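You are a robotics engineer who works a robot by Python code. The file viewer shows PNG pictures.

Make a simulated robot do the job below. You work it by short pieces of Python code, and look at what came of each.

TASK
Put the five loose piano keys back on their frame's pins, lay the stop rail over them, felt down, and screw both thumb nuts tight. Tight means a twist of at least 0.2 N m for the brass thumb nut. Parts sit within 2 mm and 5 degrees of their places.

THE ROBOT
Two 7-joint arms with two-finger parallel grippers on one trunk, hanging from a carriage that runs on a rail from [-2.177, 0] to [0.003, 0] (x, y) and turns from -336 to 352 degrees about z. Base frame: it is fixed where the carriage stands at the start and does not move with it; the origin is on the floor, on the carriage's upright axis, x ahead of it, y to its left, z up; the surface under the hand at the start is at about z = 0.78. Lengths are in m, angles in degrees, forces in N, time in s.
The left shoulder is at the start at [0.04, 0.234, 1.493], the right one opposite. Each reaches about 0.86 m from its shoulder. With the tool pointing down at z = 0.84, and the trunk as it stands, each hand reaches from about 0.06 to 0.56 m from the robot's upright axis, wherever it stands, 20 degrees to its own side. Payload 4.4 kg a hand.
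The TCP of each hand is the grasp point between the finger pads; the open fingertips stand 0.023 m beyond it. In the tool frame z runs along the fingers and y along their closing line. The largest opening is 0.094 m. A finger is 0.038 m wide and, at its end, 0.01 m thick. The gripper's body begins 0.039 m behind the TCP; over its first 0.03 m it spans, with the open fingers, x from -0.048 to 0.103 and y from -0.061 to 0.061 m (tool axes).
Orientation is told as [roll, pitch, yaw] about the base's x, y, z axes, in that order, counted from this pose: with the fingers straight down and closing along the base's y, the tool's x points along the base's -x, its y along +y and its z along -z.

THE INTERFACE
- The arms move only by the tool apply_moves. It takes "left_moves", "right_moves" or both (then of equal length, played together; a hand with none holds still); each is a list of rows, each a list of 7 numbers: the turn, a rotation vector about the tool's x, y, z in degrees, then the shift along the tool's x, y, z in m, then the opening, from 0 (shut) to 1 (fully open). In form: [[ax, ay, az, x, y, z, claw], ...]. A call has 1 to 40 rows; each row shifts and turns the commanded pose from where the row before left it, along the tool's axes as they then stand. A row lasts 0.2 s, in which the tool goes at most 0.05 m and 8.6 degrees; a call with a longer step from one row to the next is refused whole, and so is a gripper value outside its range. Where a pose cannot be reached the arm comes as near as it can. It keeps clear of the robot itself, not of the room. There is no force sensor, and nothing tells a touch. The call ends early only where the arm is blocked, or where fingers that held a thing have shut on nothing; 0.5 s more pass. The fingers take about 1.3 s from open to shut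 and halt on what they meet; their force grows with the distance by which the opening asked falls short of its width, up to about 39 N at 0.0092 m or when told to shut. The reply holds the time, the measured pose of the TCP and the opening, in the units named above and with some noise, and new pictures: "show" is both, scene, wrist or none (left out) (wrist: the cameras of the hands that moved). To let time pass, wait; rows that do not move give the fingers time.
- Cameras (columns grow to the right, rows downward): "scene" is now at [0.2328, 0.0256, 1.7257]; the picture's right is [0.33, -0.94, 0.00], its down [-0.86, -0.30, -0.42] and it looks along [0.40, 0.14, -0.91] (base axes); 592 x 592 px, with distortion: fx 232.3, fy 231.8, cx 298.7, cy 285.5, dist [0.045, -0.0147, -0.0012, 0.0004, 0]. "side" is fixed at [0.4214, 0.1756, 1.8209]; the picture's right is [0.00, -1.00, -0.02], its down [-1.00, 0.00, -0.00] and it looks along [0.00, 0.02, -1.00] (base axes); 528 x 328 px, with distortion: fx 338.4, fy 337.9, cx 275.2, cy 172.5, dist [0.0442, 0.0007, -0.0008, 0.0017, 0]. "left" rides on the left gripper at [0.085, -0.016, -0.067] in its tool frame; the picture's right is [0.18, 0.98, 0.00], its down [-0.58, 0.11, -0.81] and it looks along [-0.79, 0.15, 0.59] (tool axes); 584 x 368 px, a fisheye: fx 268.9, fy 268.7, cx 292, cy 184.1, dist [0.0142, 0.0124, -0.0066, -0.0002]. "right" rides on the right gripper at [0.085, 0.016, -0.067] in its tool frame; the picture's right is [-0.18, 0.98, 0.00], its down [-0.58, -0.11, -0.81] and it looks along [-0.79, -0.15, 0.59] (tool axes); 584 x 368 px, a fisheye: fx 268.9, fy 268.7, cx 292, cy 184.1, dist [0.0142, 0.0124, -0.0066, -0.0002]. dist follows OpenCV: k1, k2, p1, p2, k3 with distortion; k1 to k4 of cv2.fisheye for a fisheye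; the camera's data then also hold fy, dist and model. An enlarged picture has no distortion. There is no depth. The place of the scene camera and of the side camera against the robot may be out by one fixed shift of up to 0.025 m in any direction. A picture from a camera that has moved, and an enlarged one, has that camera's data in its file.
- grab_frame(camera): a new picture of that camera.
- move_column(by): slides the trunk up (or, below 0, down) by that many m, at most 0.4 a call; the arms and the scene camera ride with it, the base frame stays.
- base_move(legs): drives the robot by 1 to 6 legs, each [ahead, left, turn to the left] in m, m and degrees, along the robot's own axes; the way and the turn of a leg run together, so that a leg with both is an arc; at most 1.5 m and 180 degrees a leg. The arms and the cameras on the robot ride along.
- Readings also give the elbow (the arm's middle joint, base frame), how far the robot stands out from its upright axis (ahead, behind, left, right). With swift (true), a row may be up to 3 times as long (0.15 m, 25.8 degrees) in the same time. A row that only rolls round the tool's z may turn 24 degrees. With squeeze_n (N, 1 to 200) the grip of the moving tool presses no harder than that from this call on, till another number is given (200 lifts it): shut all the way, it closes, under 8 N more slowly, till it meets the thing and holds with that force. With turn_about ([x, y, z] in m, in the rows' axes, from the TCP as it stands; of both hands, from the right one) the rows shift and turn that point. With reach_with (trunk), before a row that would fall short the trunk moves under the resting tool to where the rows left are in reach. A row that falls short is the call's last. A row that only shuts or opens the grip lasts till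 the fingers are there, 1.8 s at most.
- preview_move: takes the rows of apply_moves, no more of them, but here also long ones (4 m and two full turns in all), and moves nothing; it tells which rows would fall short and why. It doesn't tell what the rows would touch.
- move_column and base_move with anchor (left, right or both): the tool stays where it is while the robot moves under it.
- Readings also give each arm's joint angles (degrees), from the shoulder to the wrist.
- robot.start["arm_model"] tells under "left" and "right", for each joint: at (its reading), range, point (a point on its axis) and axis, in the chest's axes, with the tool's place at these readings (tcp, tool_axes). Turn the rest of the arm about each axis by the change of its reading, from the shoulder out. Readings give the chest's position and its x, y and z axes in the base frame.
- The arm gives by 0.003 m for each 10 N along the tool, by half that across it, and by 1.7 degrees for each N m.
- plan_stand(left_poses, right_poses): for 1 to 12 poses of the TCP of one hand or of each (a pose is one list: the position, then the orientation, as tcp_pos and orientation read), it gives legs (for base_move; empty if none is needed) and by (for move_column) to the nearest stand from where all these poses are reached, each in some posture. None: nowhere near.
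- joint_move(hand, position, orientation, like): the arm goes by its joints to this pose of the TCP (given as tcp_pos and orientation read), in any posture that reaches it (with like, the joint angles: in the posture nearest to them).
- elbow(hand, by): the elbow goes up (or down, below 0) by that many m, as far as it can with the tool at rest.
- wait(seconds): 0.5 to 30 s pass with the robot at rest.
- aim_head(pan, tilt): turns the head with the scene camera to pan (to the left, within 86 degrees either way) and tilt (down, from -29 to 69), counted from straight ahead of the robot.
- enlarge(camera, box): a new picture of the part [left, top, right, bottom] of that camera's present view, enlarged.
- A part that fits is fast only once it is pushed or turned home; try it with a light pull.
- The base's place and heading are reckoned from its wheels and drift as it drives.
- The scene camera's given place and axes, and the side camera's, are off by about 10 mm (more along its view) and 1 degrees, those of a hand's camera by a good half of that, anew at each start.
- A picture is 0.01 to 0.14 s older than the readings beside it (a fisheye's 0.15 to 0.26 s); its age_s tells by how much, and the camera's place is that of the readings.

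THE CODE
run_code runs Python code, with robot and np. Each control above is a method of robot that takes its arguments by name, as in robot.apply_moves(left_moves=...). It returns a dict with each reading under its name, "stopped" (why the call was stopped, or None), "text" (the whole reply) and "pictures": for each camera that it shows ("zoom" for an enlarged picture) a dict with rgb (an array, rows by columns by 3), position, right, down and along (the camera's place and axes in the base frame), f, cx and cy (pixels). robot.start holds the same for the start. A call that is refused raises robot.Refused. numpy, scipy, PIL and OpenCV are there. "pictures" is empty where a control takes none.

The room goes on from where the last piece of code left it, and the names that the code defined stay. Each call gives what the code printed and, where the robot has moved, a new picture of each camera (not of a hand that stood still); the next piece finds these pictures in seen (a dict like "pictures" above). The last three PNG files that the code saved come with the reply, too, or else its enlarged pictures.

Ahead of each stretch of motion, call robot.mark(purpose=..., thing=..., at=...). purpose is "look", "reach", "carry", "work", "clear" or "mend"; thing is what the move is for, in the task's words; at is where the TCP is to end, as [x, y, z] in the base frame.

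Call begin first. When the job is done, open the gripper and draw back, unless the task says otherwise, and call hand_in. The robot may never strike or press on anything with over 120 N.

Request:
begin()

```text
The code runs in /workdir/runs/start0.
time_s: 0.0
left_tcp_pos: [0.3605, 0.4162, 1.1632]
left_orientation: [0.1, 0.0, 0.0]
left_finger_gap: 0.094
left_joint angles: [-2.6, 48.0, 1.5, 120.2, 51.5, -108.2, 22.2]
left_elbow: [0.0604, 0.513, 1.2424]
right_tcp_pos: [0.5169, 0.0233, 1.1421]
right_orientation: [0.0, -0.1, 0.0]
right_finger_gap: 0.0941
right_joint angles: [50.4, 6.3, -62.9, 81.0, 46.9, -100.8, 60.6]
right_elbow: [0.3409, -0.2503, 1.2687]
trunk travel left (down, up): [-0.63, 0.14]
robot x, y, heading: [-0.0041, -0.0005, 0.3]
stands out: [0.569, 0.094, 0.595, 0.324]
chest position: [0.0001, 0.0, 1.4937]
chest axes: [[1.0, 0.0, 0.0], [0.0, 1.0, 0.0], [0.0, 0.0, 1.0]]
head pan, tilt: [19.3, 65.1]
at 0 s; pictures: scene, right, left, side
```

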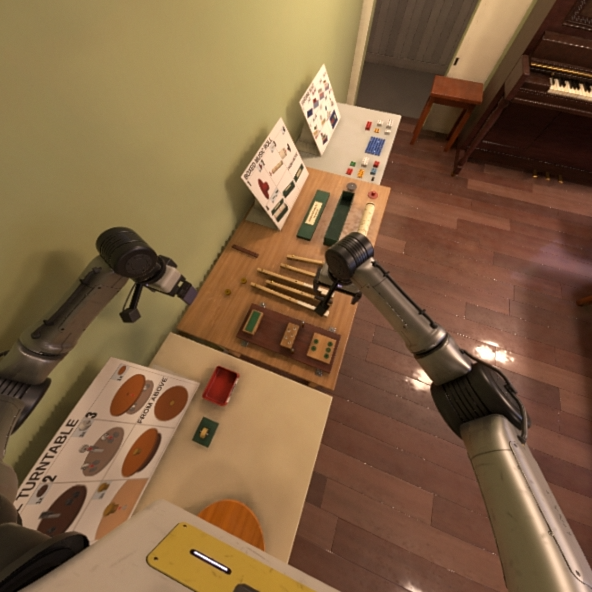

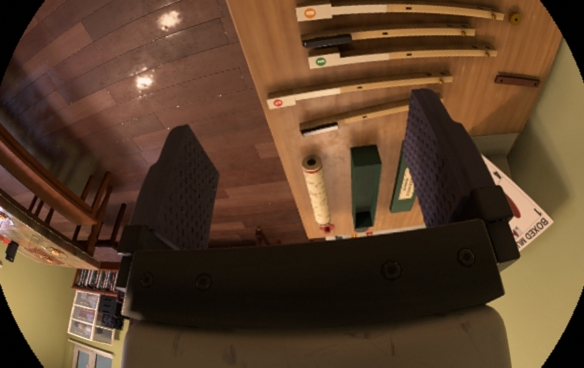

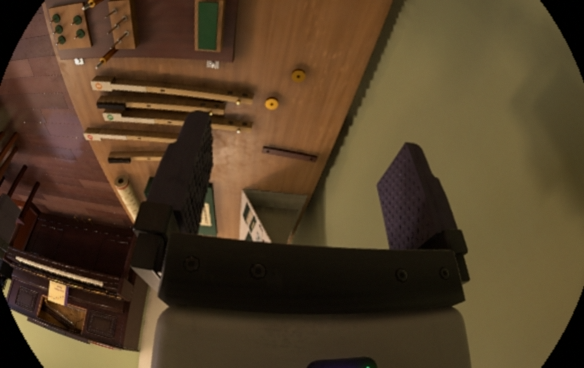

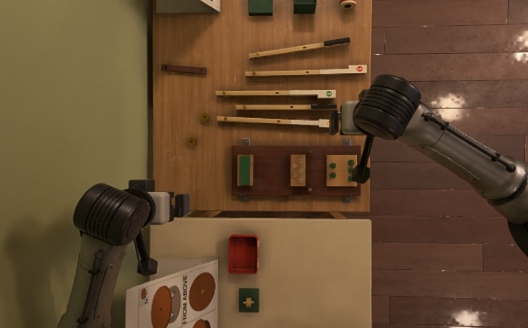

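```python
from PIL import Image
import cv2
print(robot.start.keys())
print(robot.start['arm_model'])
def save(p,name):
    Image.fromarray(p['rgb']).save(name)
r=robot.enlarge(camera='side',box=[215,125,375,215])
p=r['pictures']['zoom']; print({k:v for k,v in p.items() if k!='rgb'}, p['rgb'].shape); save(p,'a.png'); Z1=p
r=robot.enlarge(camera='side',box=[205,25,385,140]); Z2=r['pictures']['zoom']; save(Z2,'b.png')
r=robot.enlarge(camera='scene',box=[215,230,365,380]); Z3=r['pictures']['zoom']; save(Z3,'c.png')
print(r['text'])
```

```text
dict_keys(['stopped', 'text', 'time_s', 'left_tcp_pos', 'left_orientation', 'left_finger_gap', 'left_joint angles', 'left_elbow', 'right_tcp_pos', 'right_orientation', 'right_finger_gap', 'right_joint angles', 'right_elbow', 'trunk travel left (down, up)', 'robot x, y, heading', 'stands out', 'chest position', 'chest axes', 'head pan, tilt', 'pictures', 'arm_model'])
{'left': {'at': [-2.65, 47.97, 1.45, 120.17, 51.49, -108.24, 22.23], 'range': [[-66.0, 170.0], [-23.0, 147.0], [-147.0, 147.0], [2.0, 144.0], [-164.0, 164.0], [-115.0, 115.0], [-172.0, 172.0]], 'point': [[0.04, 0.1614, 0.0], [0.04, 0.2344, 0.0], [0.0365, 0.3178, -0.0751], [0.0597, 0.5131, -0.2513], [0.1662, 0.496, -0.2373], [0.3609, 0.4166, -0.1681], [0.3608, 0.4166, -0.2231]], 'axis': [[0.0, -1.0, 0.0], [0.9989, 0.0, -0.0462], [0.0309, -0.7428, 0.6688], [-0.009, -0.6693, -0.7429], [-0.8796, 0.3587, -0.3125], [-0.3778, -0.9259, 0.0005], [0.0006, 0.0003, 1.0]], 'slides': [False, False, False, False, False, False, False], 'tcp': [0.3608, 0.4166, -0.3301], 'tool_axes': [[-1.0, -0.0005, 0.0006], [-0.0005, 1.0, -0.0003], [-0.0006, -0.0003, -1.0]]}, 'right': {'at': [50.44, 6.33, -62.89, 81.01, 46.93, -100.76, 60.64], 'range': [[-66.0, 170.0], [-23.0, 147.0], [-147.0, 147.0], [2.0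, 144.0], [-164.0, 164.0], [-115.0, 115.0], [-172.0, 172.0]], 'point': [[0.04, -0.1614, 0.0], [0.04, -0.2343, 0.0], [0.1261, -0.2467, -0.0711], [0.3384, -0.248, -0.228], [0.4104, -0.1665, -0.2295], [0.5169, 0.0231, -0.1883], [0.5169, 0.0231, -0.2433]], 'axis': [[0.0, -1.0, 0.0], [-0.6368, 0.0, -0.771], [0.7663, -0.1103, -0.633], [0.5281, -0.453, 0.7183], [0.4811, 0.8566, 0.1865], [0.8718, -0.4898, 0.0009], [0.0007, -0.0006, -1.0]], 'slides': [False, False, False, False, False, False, False], 'tcp': [0.517, 0.023, -0.3503], 'tool_axes': [[-1.0, -0.0005, -0.0007], [-0.0005, 1.0, -0.0006], [0.0007, -0.0006, -1.0]]}}
{'position': array([0.4214, 0.1756, 1.8209]), 'right': array([ 0.    , -0.9997, -0.0234]), 'down': array([-1.0e+00,  1.0e-04, -4.1e-03]), 'along': array([ 0.0041,  0.0234, -0.9997]), 'f': 1121.0, 'cx': 199.2, 'cy': 172.3, 'age_s': 0.116} (328, 528, 3)
3.96 times; it has an f, cx and cy of its own
at 0 s; pictures: a.png, b.png, c.png
```

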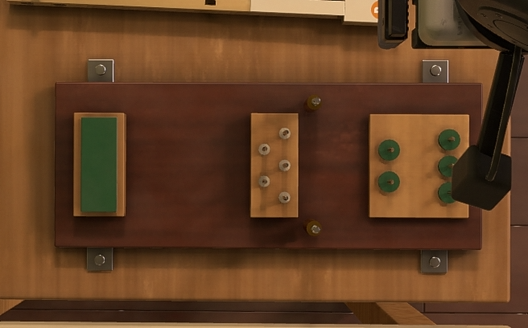

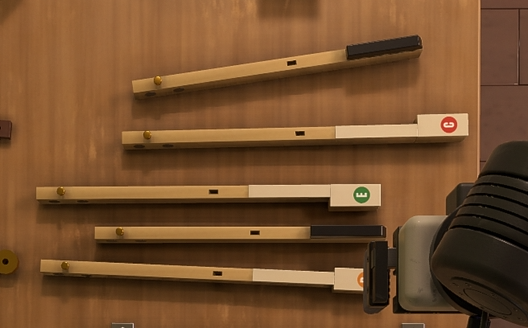

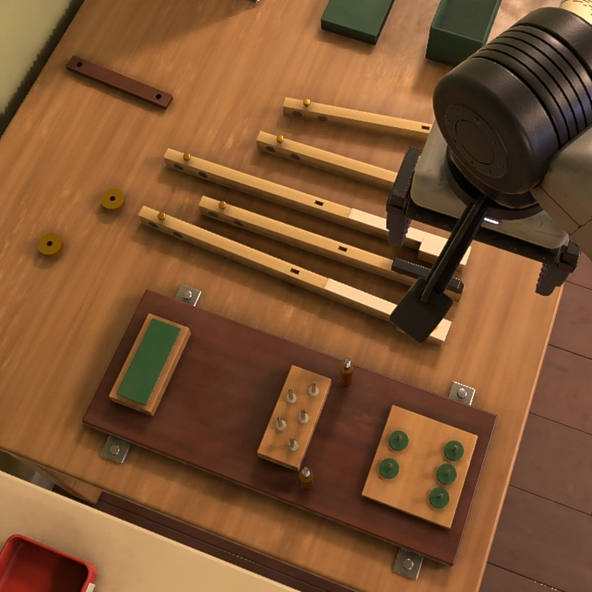

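```python
def zoom(cam,box,name=None,scale=1):
    r=robot.enlarge(camera=cam,box=box); p=r['pictures']['zoom']
    if name:
        im=Image.fromarray(p['rgb'])
        if scale!=1: im=im.resize((int(im.width*scale),int(im.height*scale)),Image.BICUBIC)
        im.save(name)
    return p
S_pins=zoom('side',[280,143,368,198],'a.png',2)
C_pins=zoom('scene',[265,295,355,385],'b.png',2)
L_pins=zoom('left',[40,0,150,70],'c.png',2)
for p in (S_pins,C_pins,L_pins): print({k:v for k,v in p.items() if k!='rgb'})
```

```text
{'position': array([0.4214, 0.1756, 1.8209]), 'right': array([ 0.    , -0.9997, -0.0234]), 'down': array([-1.0e+00,  1.0e-04, -4.1e-03]), 'along': array([ 0.0041,  0.0234, -0.9997]), 'f': 2019.3, 'cx': -25.9, 'cy': 176.1, 'age_s': 0.116}
{'position': array([0.2328, 0.0256, 1.7257]), 'right': array([ 0.3297, -0.9441,  0.    ]), 'down': array([-0.8565, -0.2991, -0.4207]), 'along': array([ 0.3971,  0.1387, -0.9072]), 'f': 1530.3, 'cx': 222.1, 'cy': -62.0, 'age_s': 0.025}
{'position': array([0.2771, 0.4015, 1.2309]), 'right': array([-1.843e-01,  9.829e-01,  5.000e-04]), 'down': array([0.5817, 0.1087, 0.8062]), 'along': array([ 0.7923,  0.1488, -0.5917]), 'f': 354.9, 'cx': 760.8, 'cy': 760.8, 'age_s': 0.211}
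at 0 s; pictures: a.png, b.png, c.png
```

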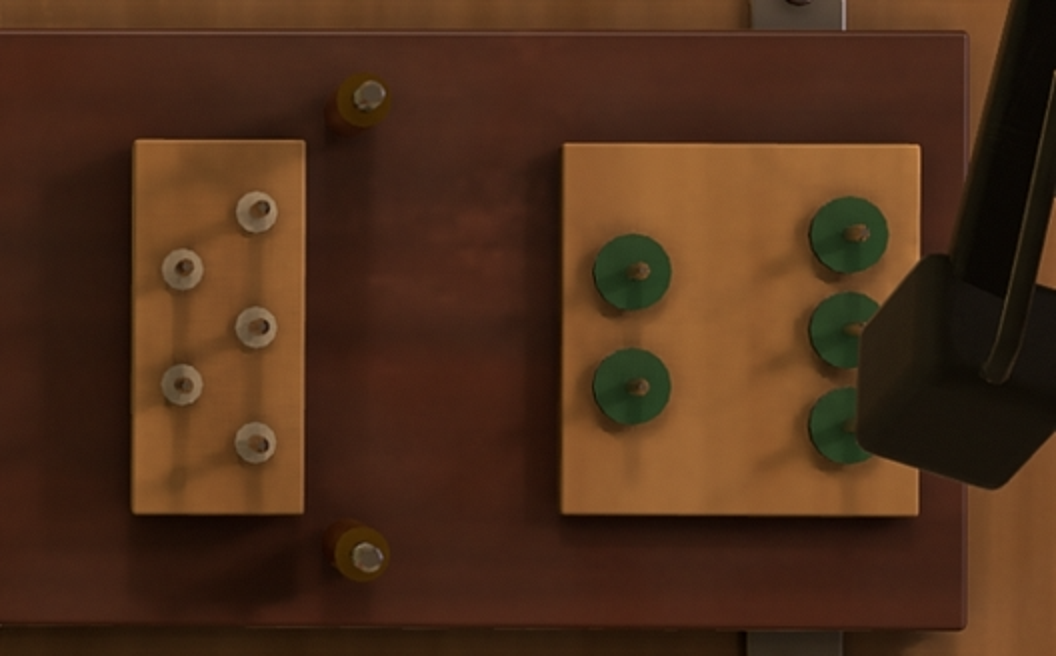

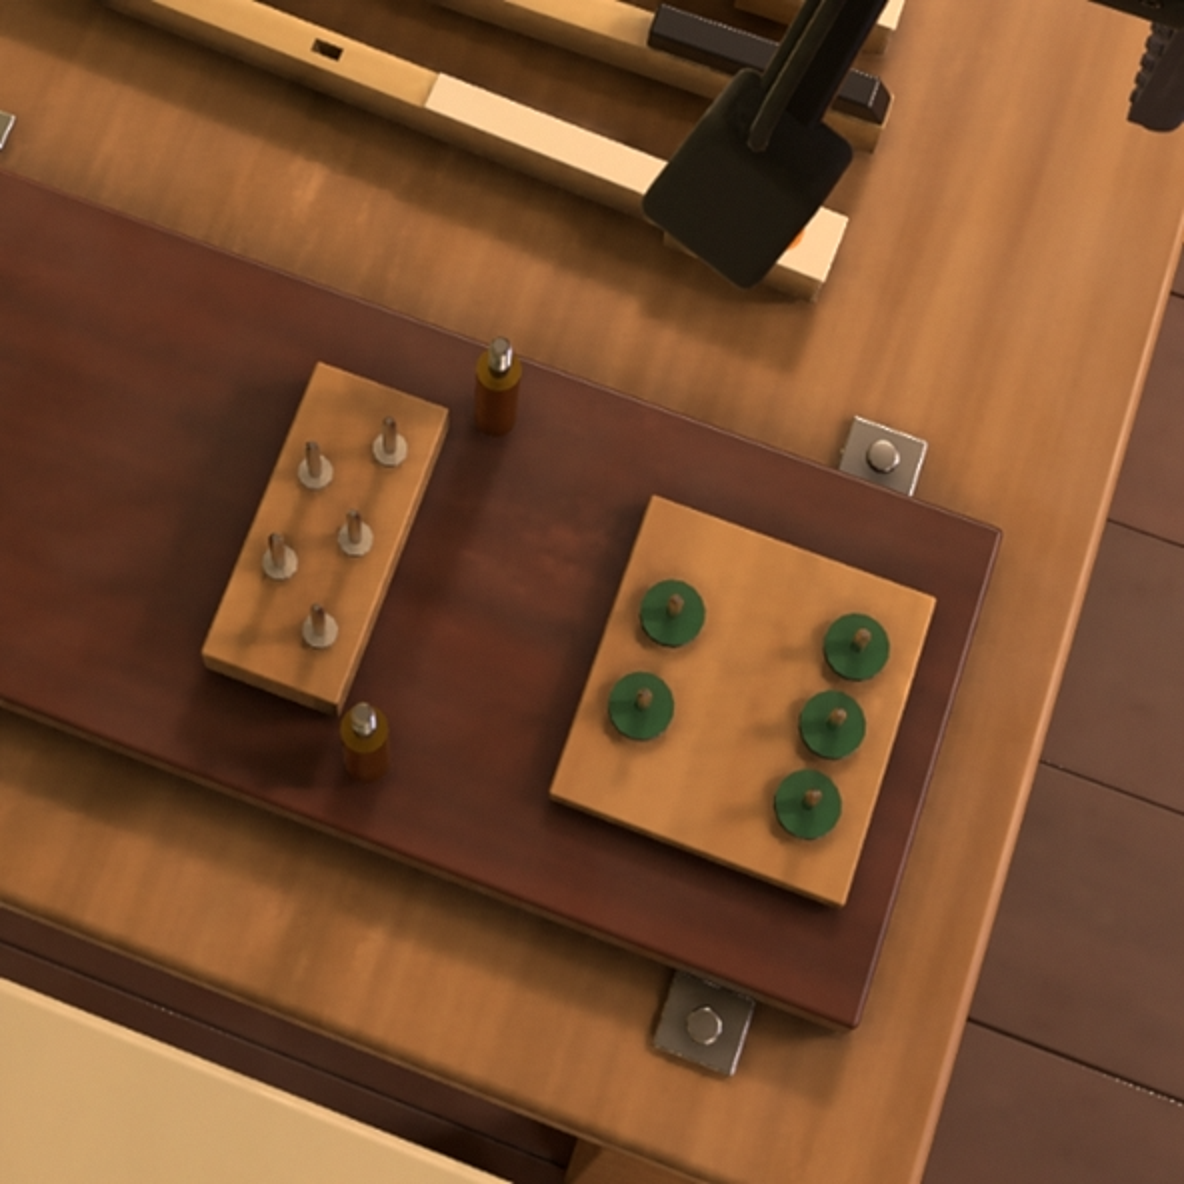

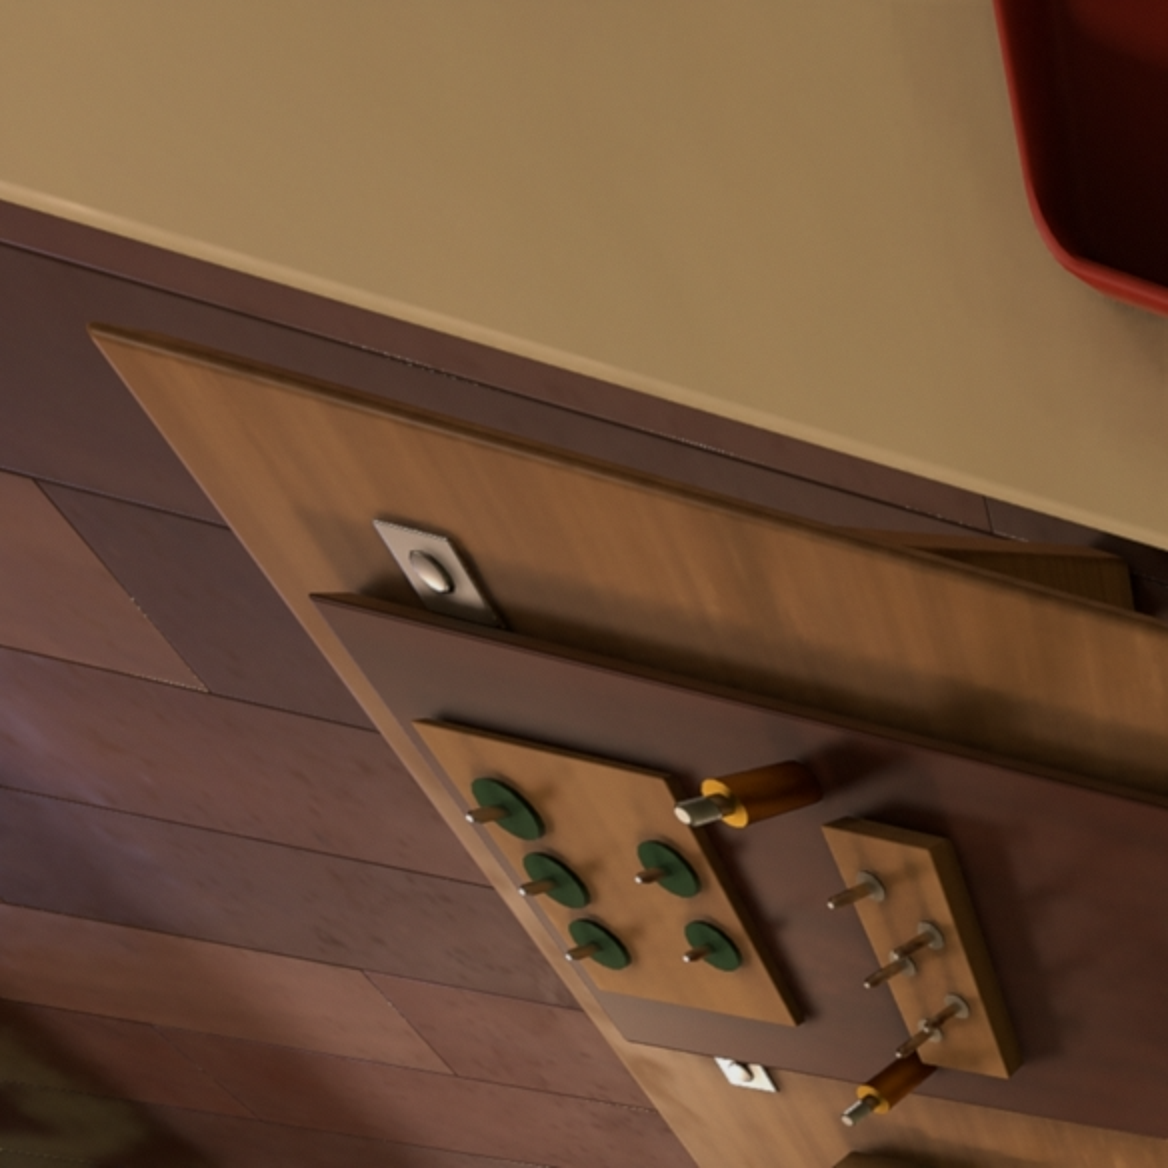

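```python
S_k1=zoom('side',[280,80,368,135],'a.png',2)
S_k2=zoom('side',[284,30,372,85],'b.png',2)
S_k3=zoom('side',[205,80,293,135],'c.png',2)
```

```text
at 0 s; pictures: a.png, b.png, c.png
```

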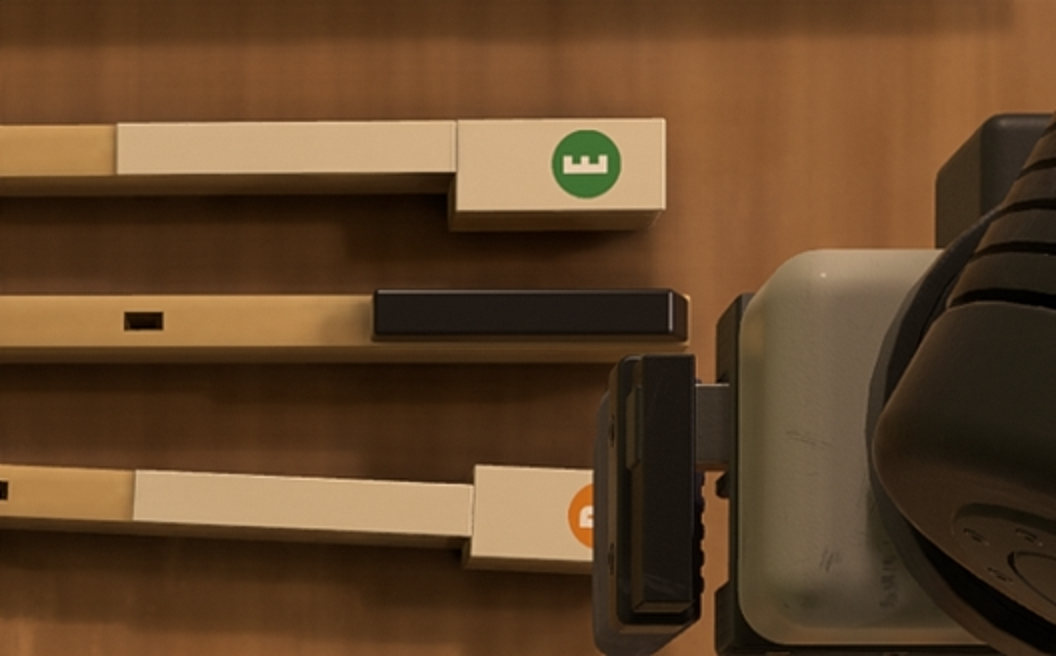

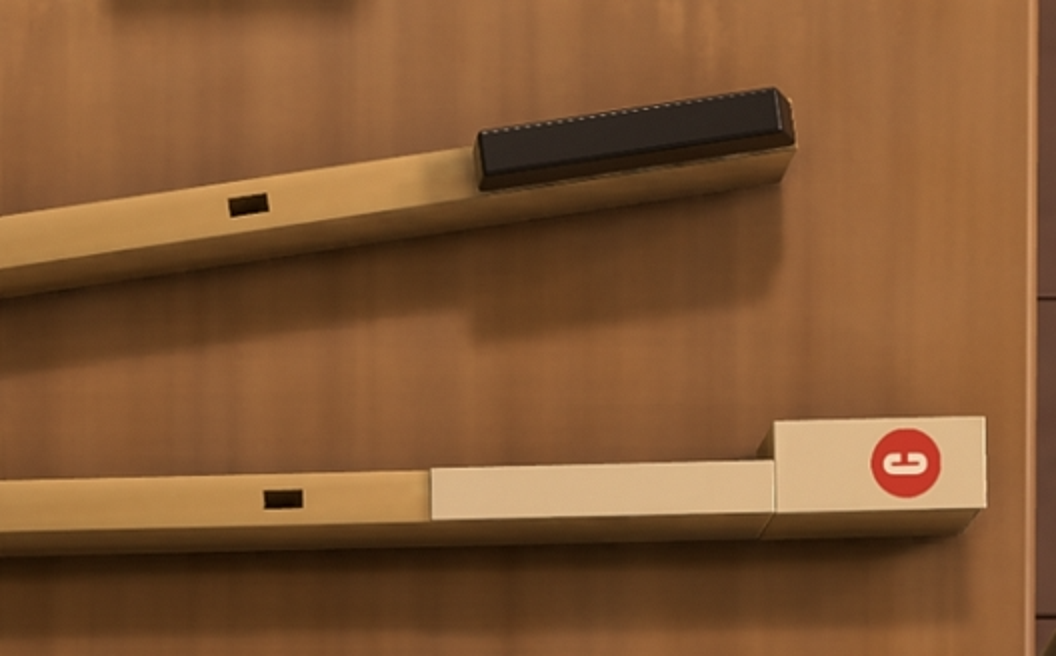

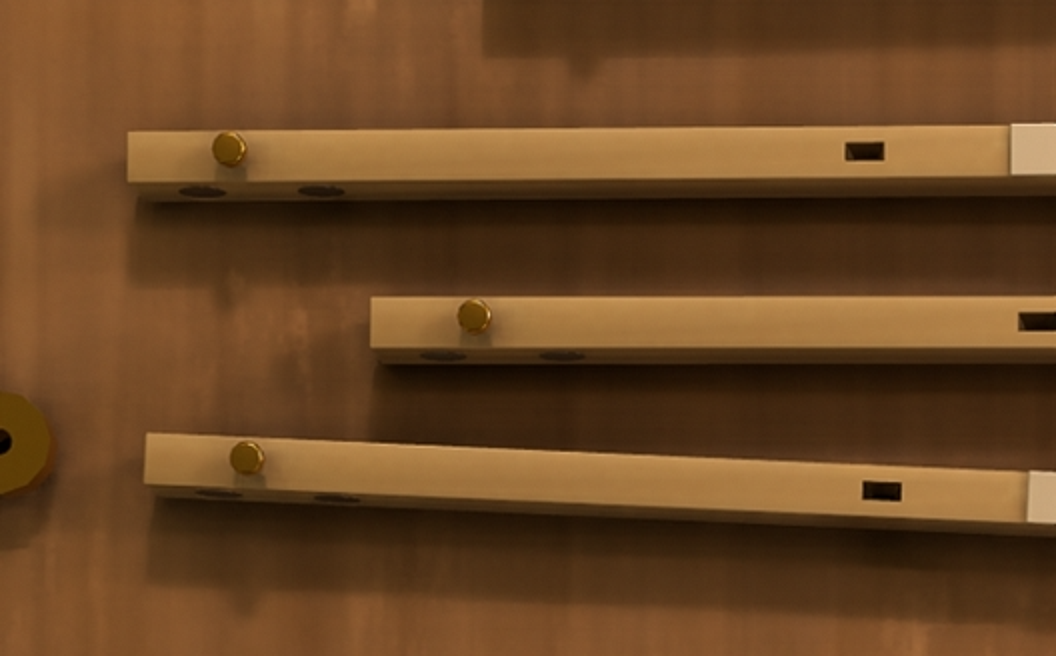

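```python
S_rail=zoom('side',[145,42,233,97],'a.png',2)
S_nuts=zoom('side',[170,103,258,158],'b.png',2)
L_nuts=zoom('left',[230,62,335,167],'c.png',2)
```

```text
at 0 s; pictures: a.png, b.png, c.png
```

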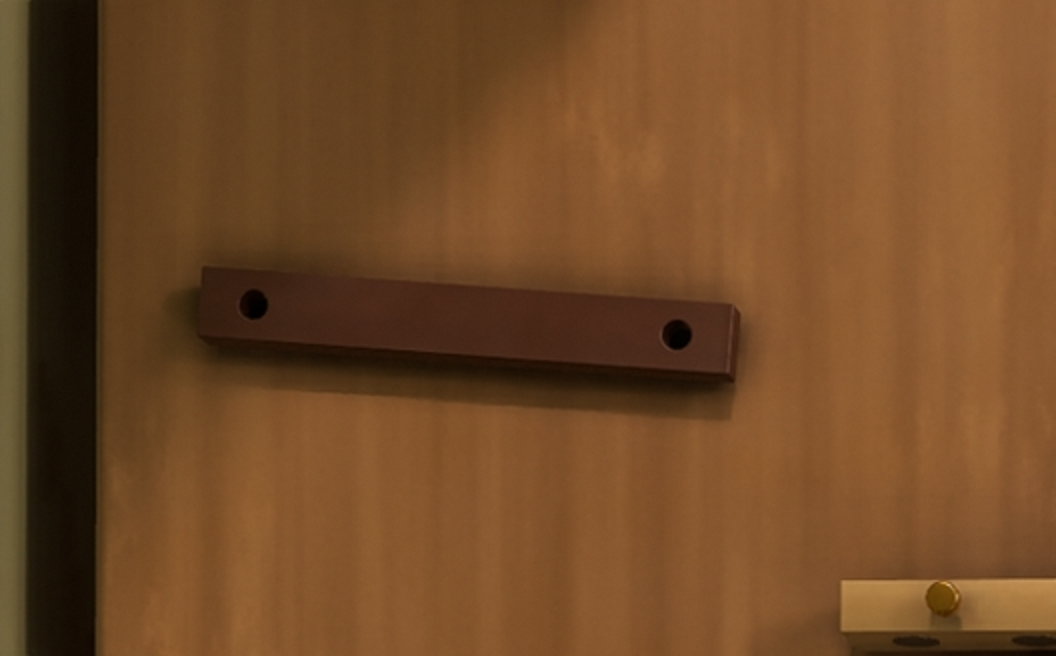

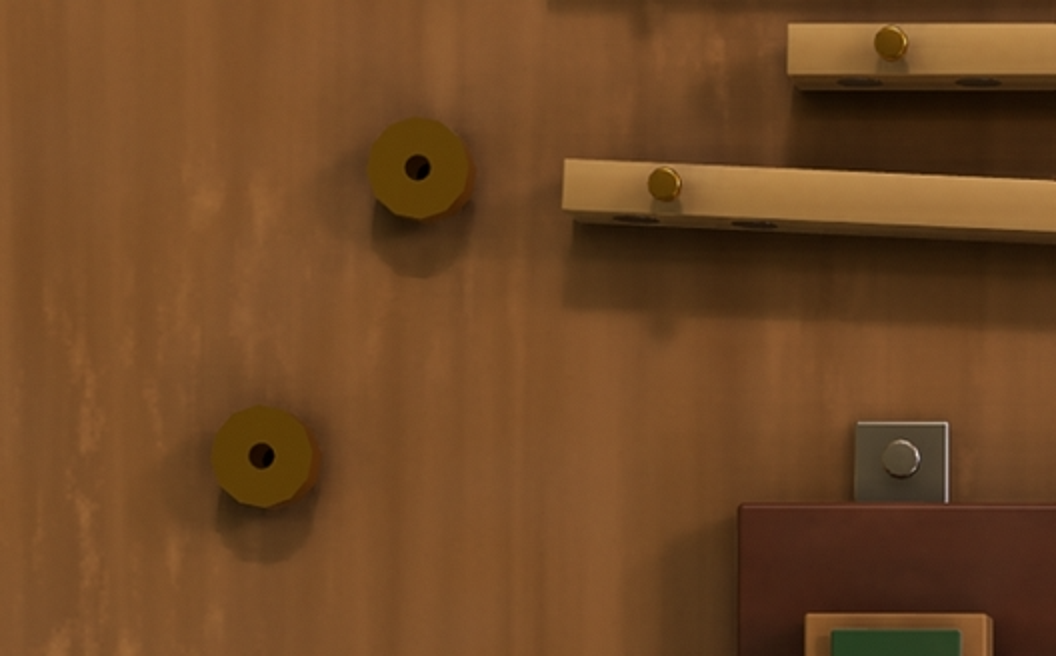

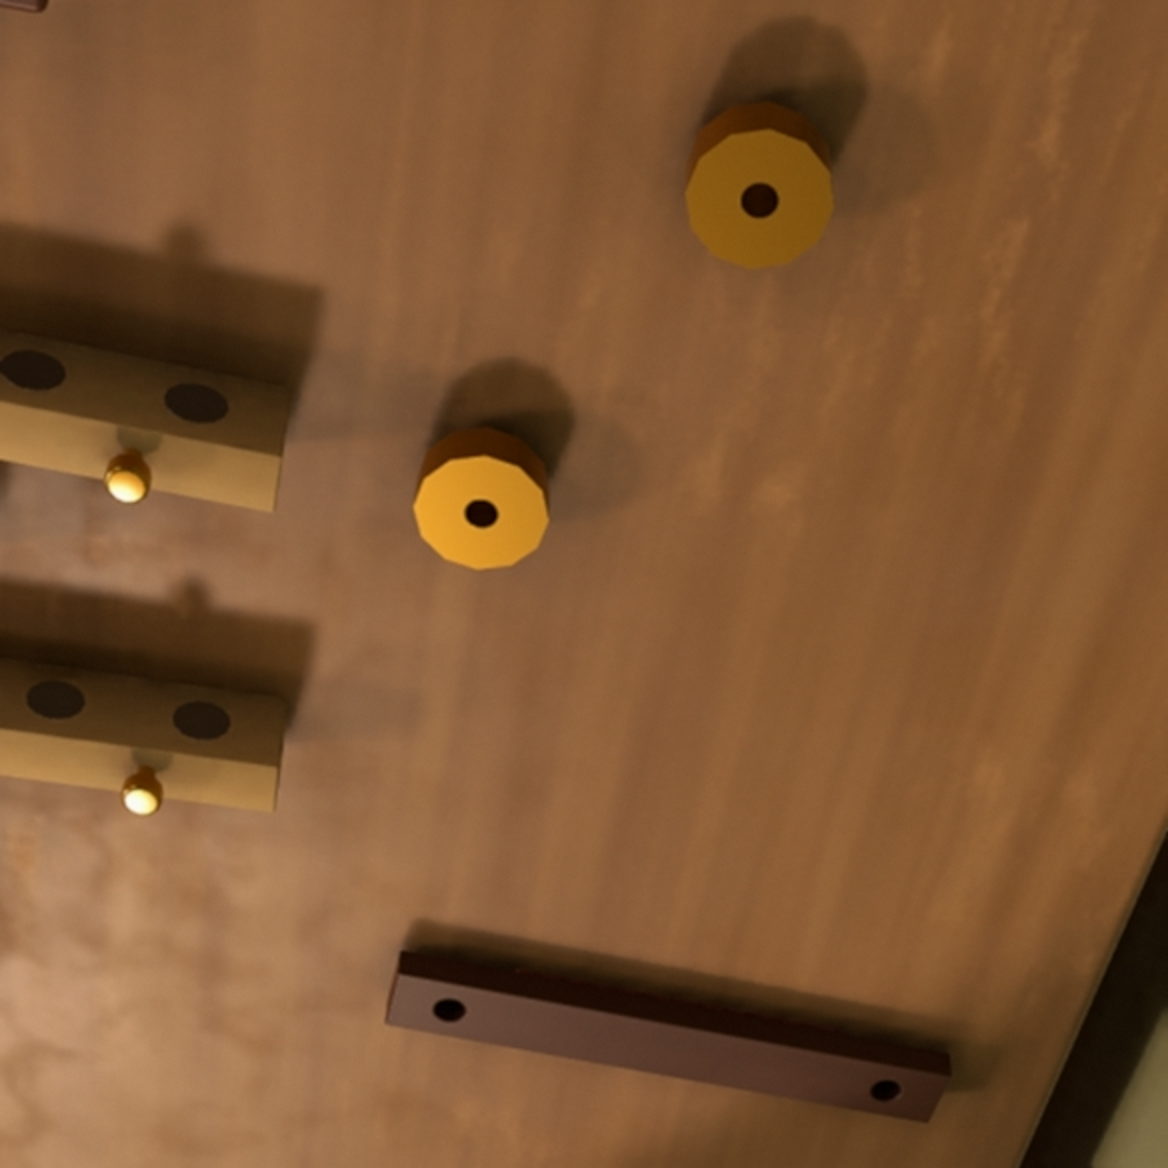

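```python
R_k1=zoom('right',[255,0,405,150],'a.png',2)
R_k2=zoom('right',[400,0,550,110],'b.png',2)
L_k1=zoom('left',[70,60,190,180],'c.png',2)
```

```text
at 0 s; pictures: a.png, b.png, c.png
```

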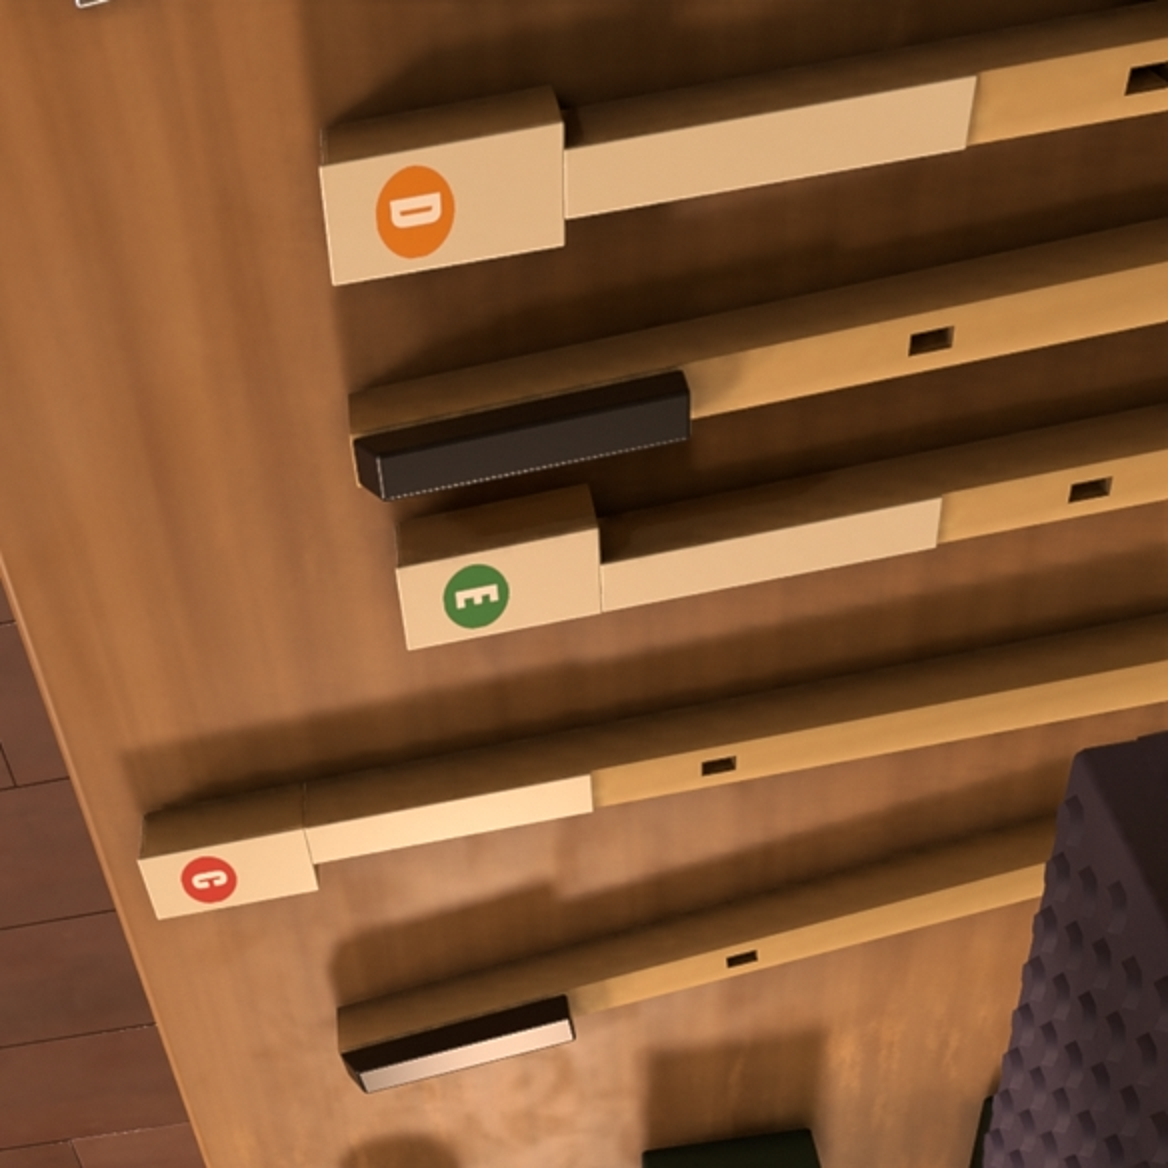

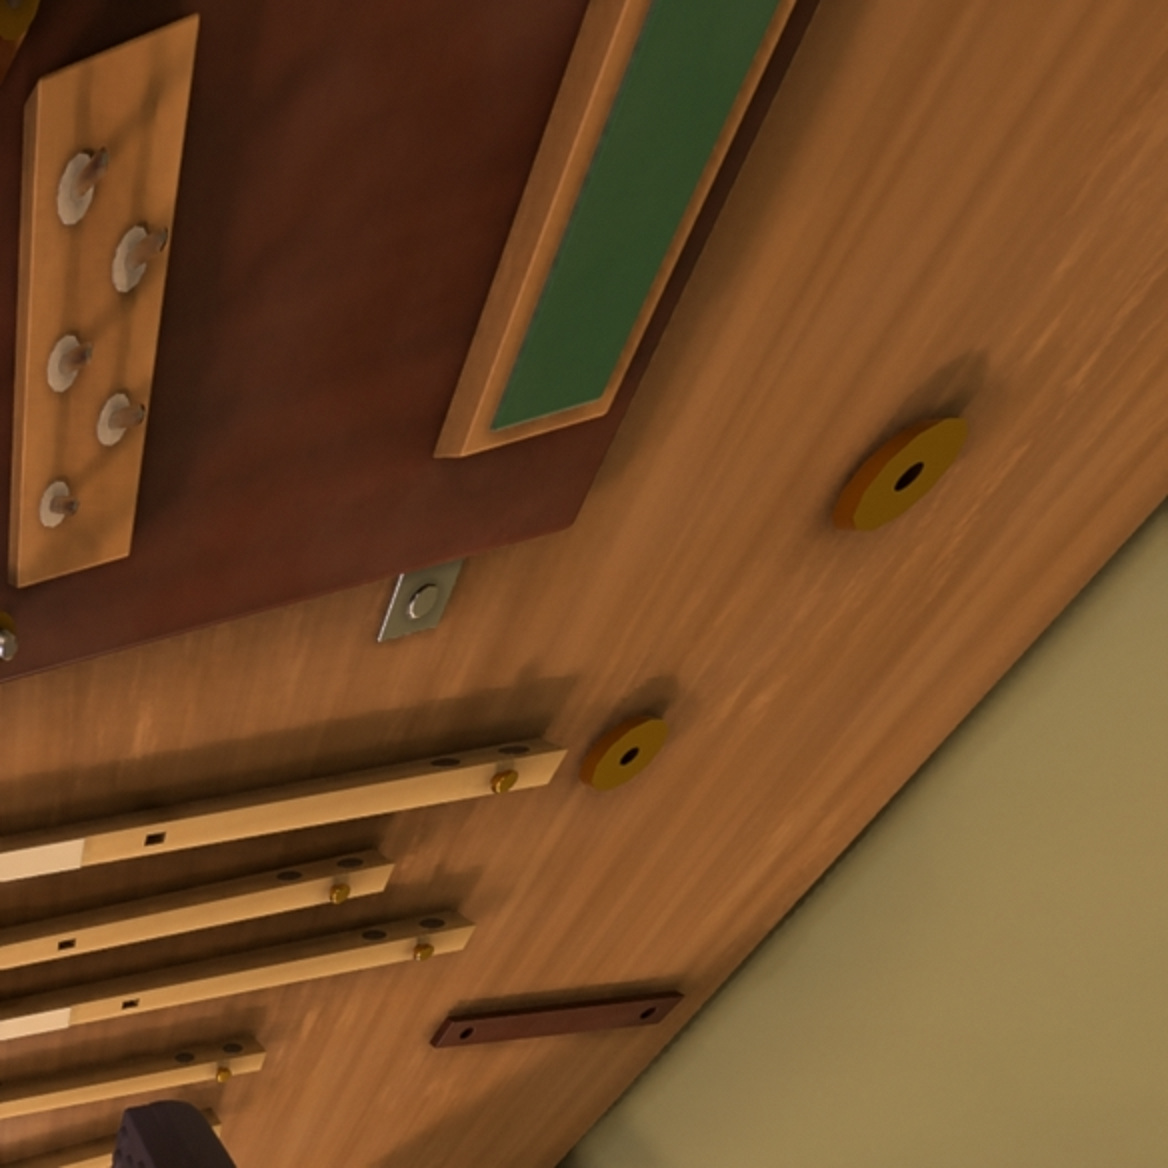

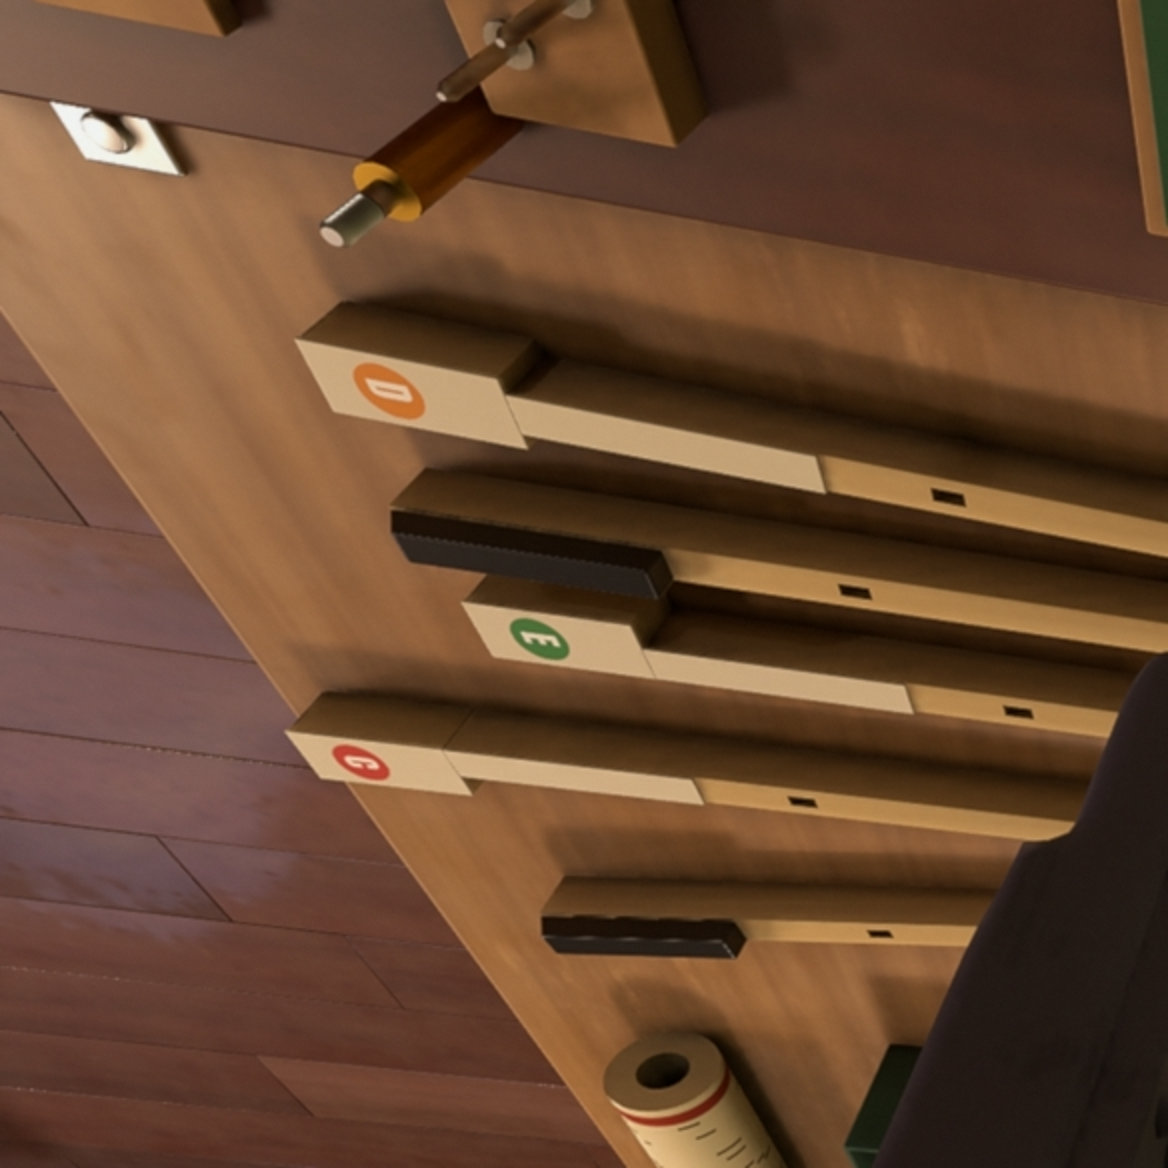

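```python
C_a=zoom('scene',[215,235,313,333],'a.png',2)
S_k4=zoom('side',[225,38,313,93],'b.png',2)
S_back=zoom('side',[222,143,310,198],'c.png',2)
```

```text
at 0 s; pictures: a.png, b.png, c.png
```

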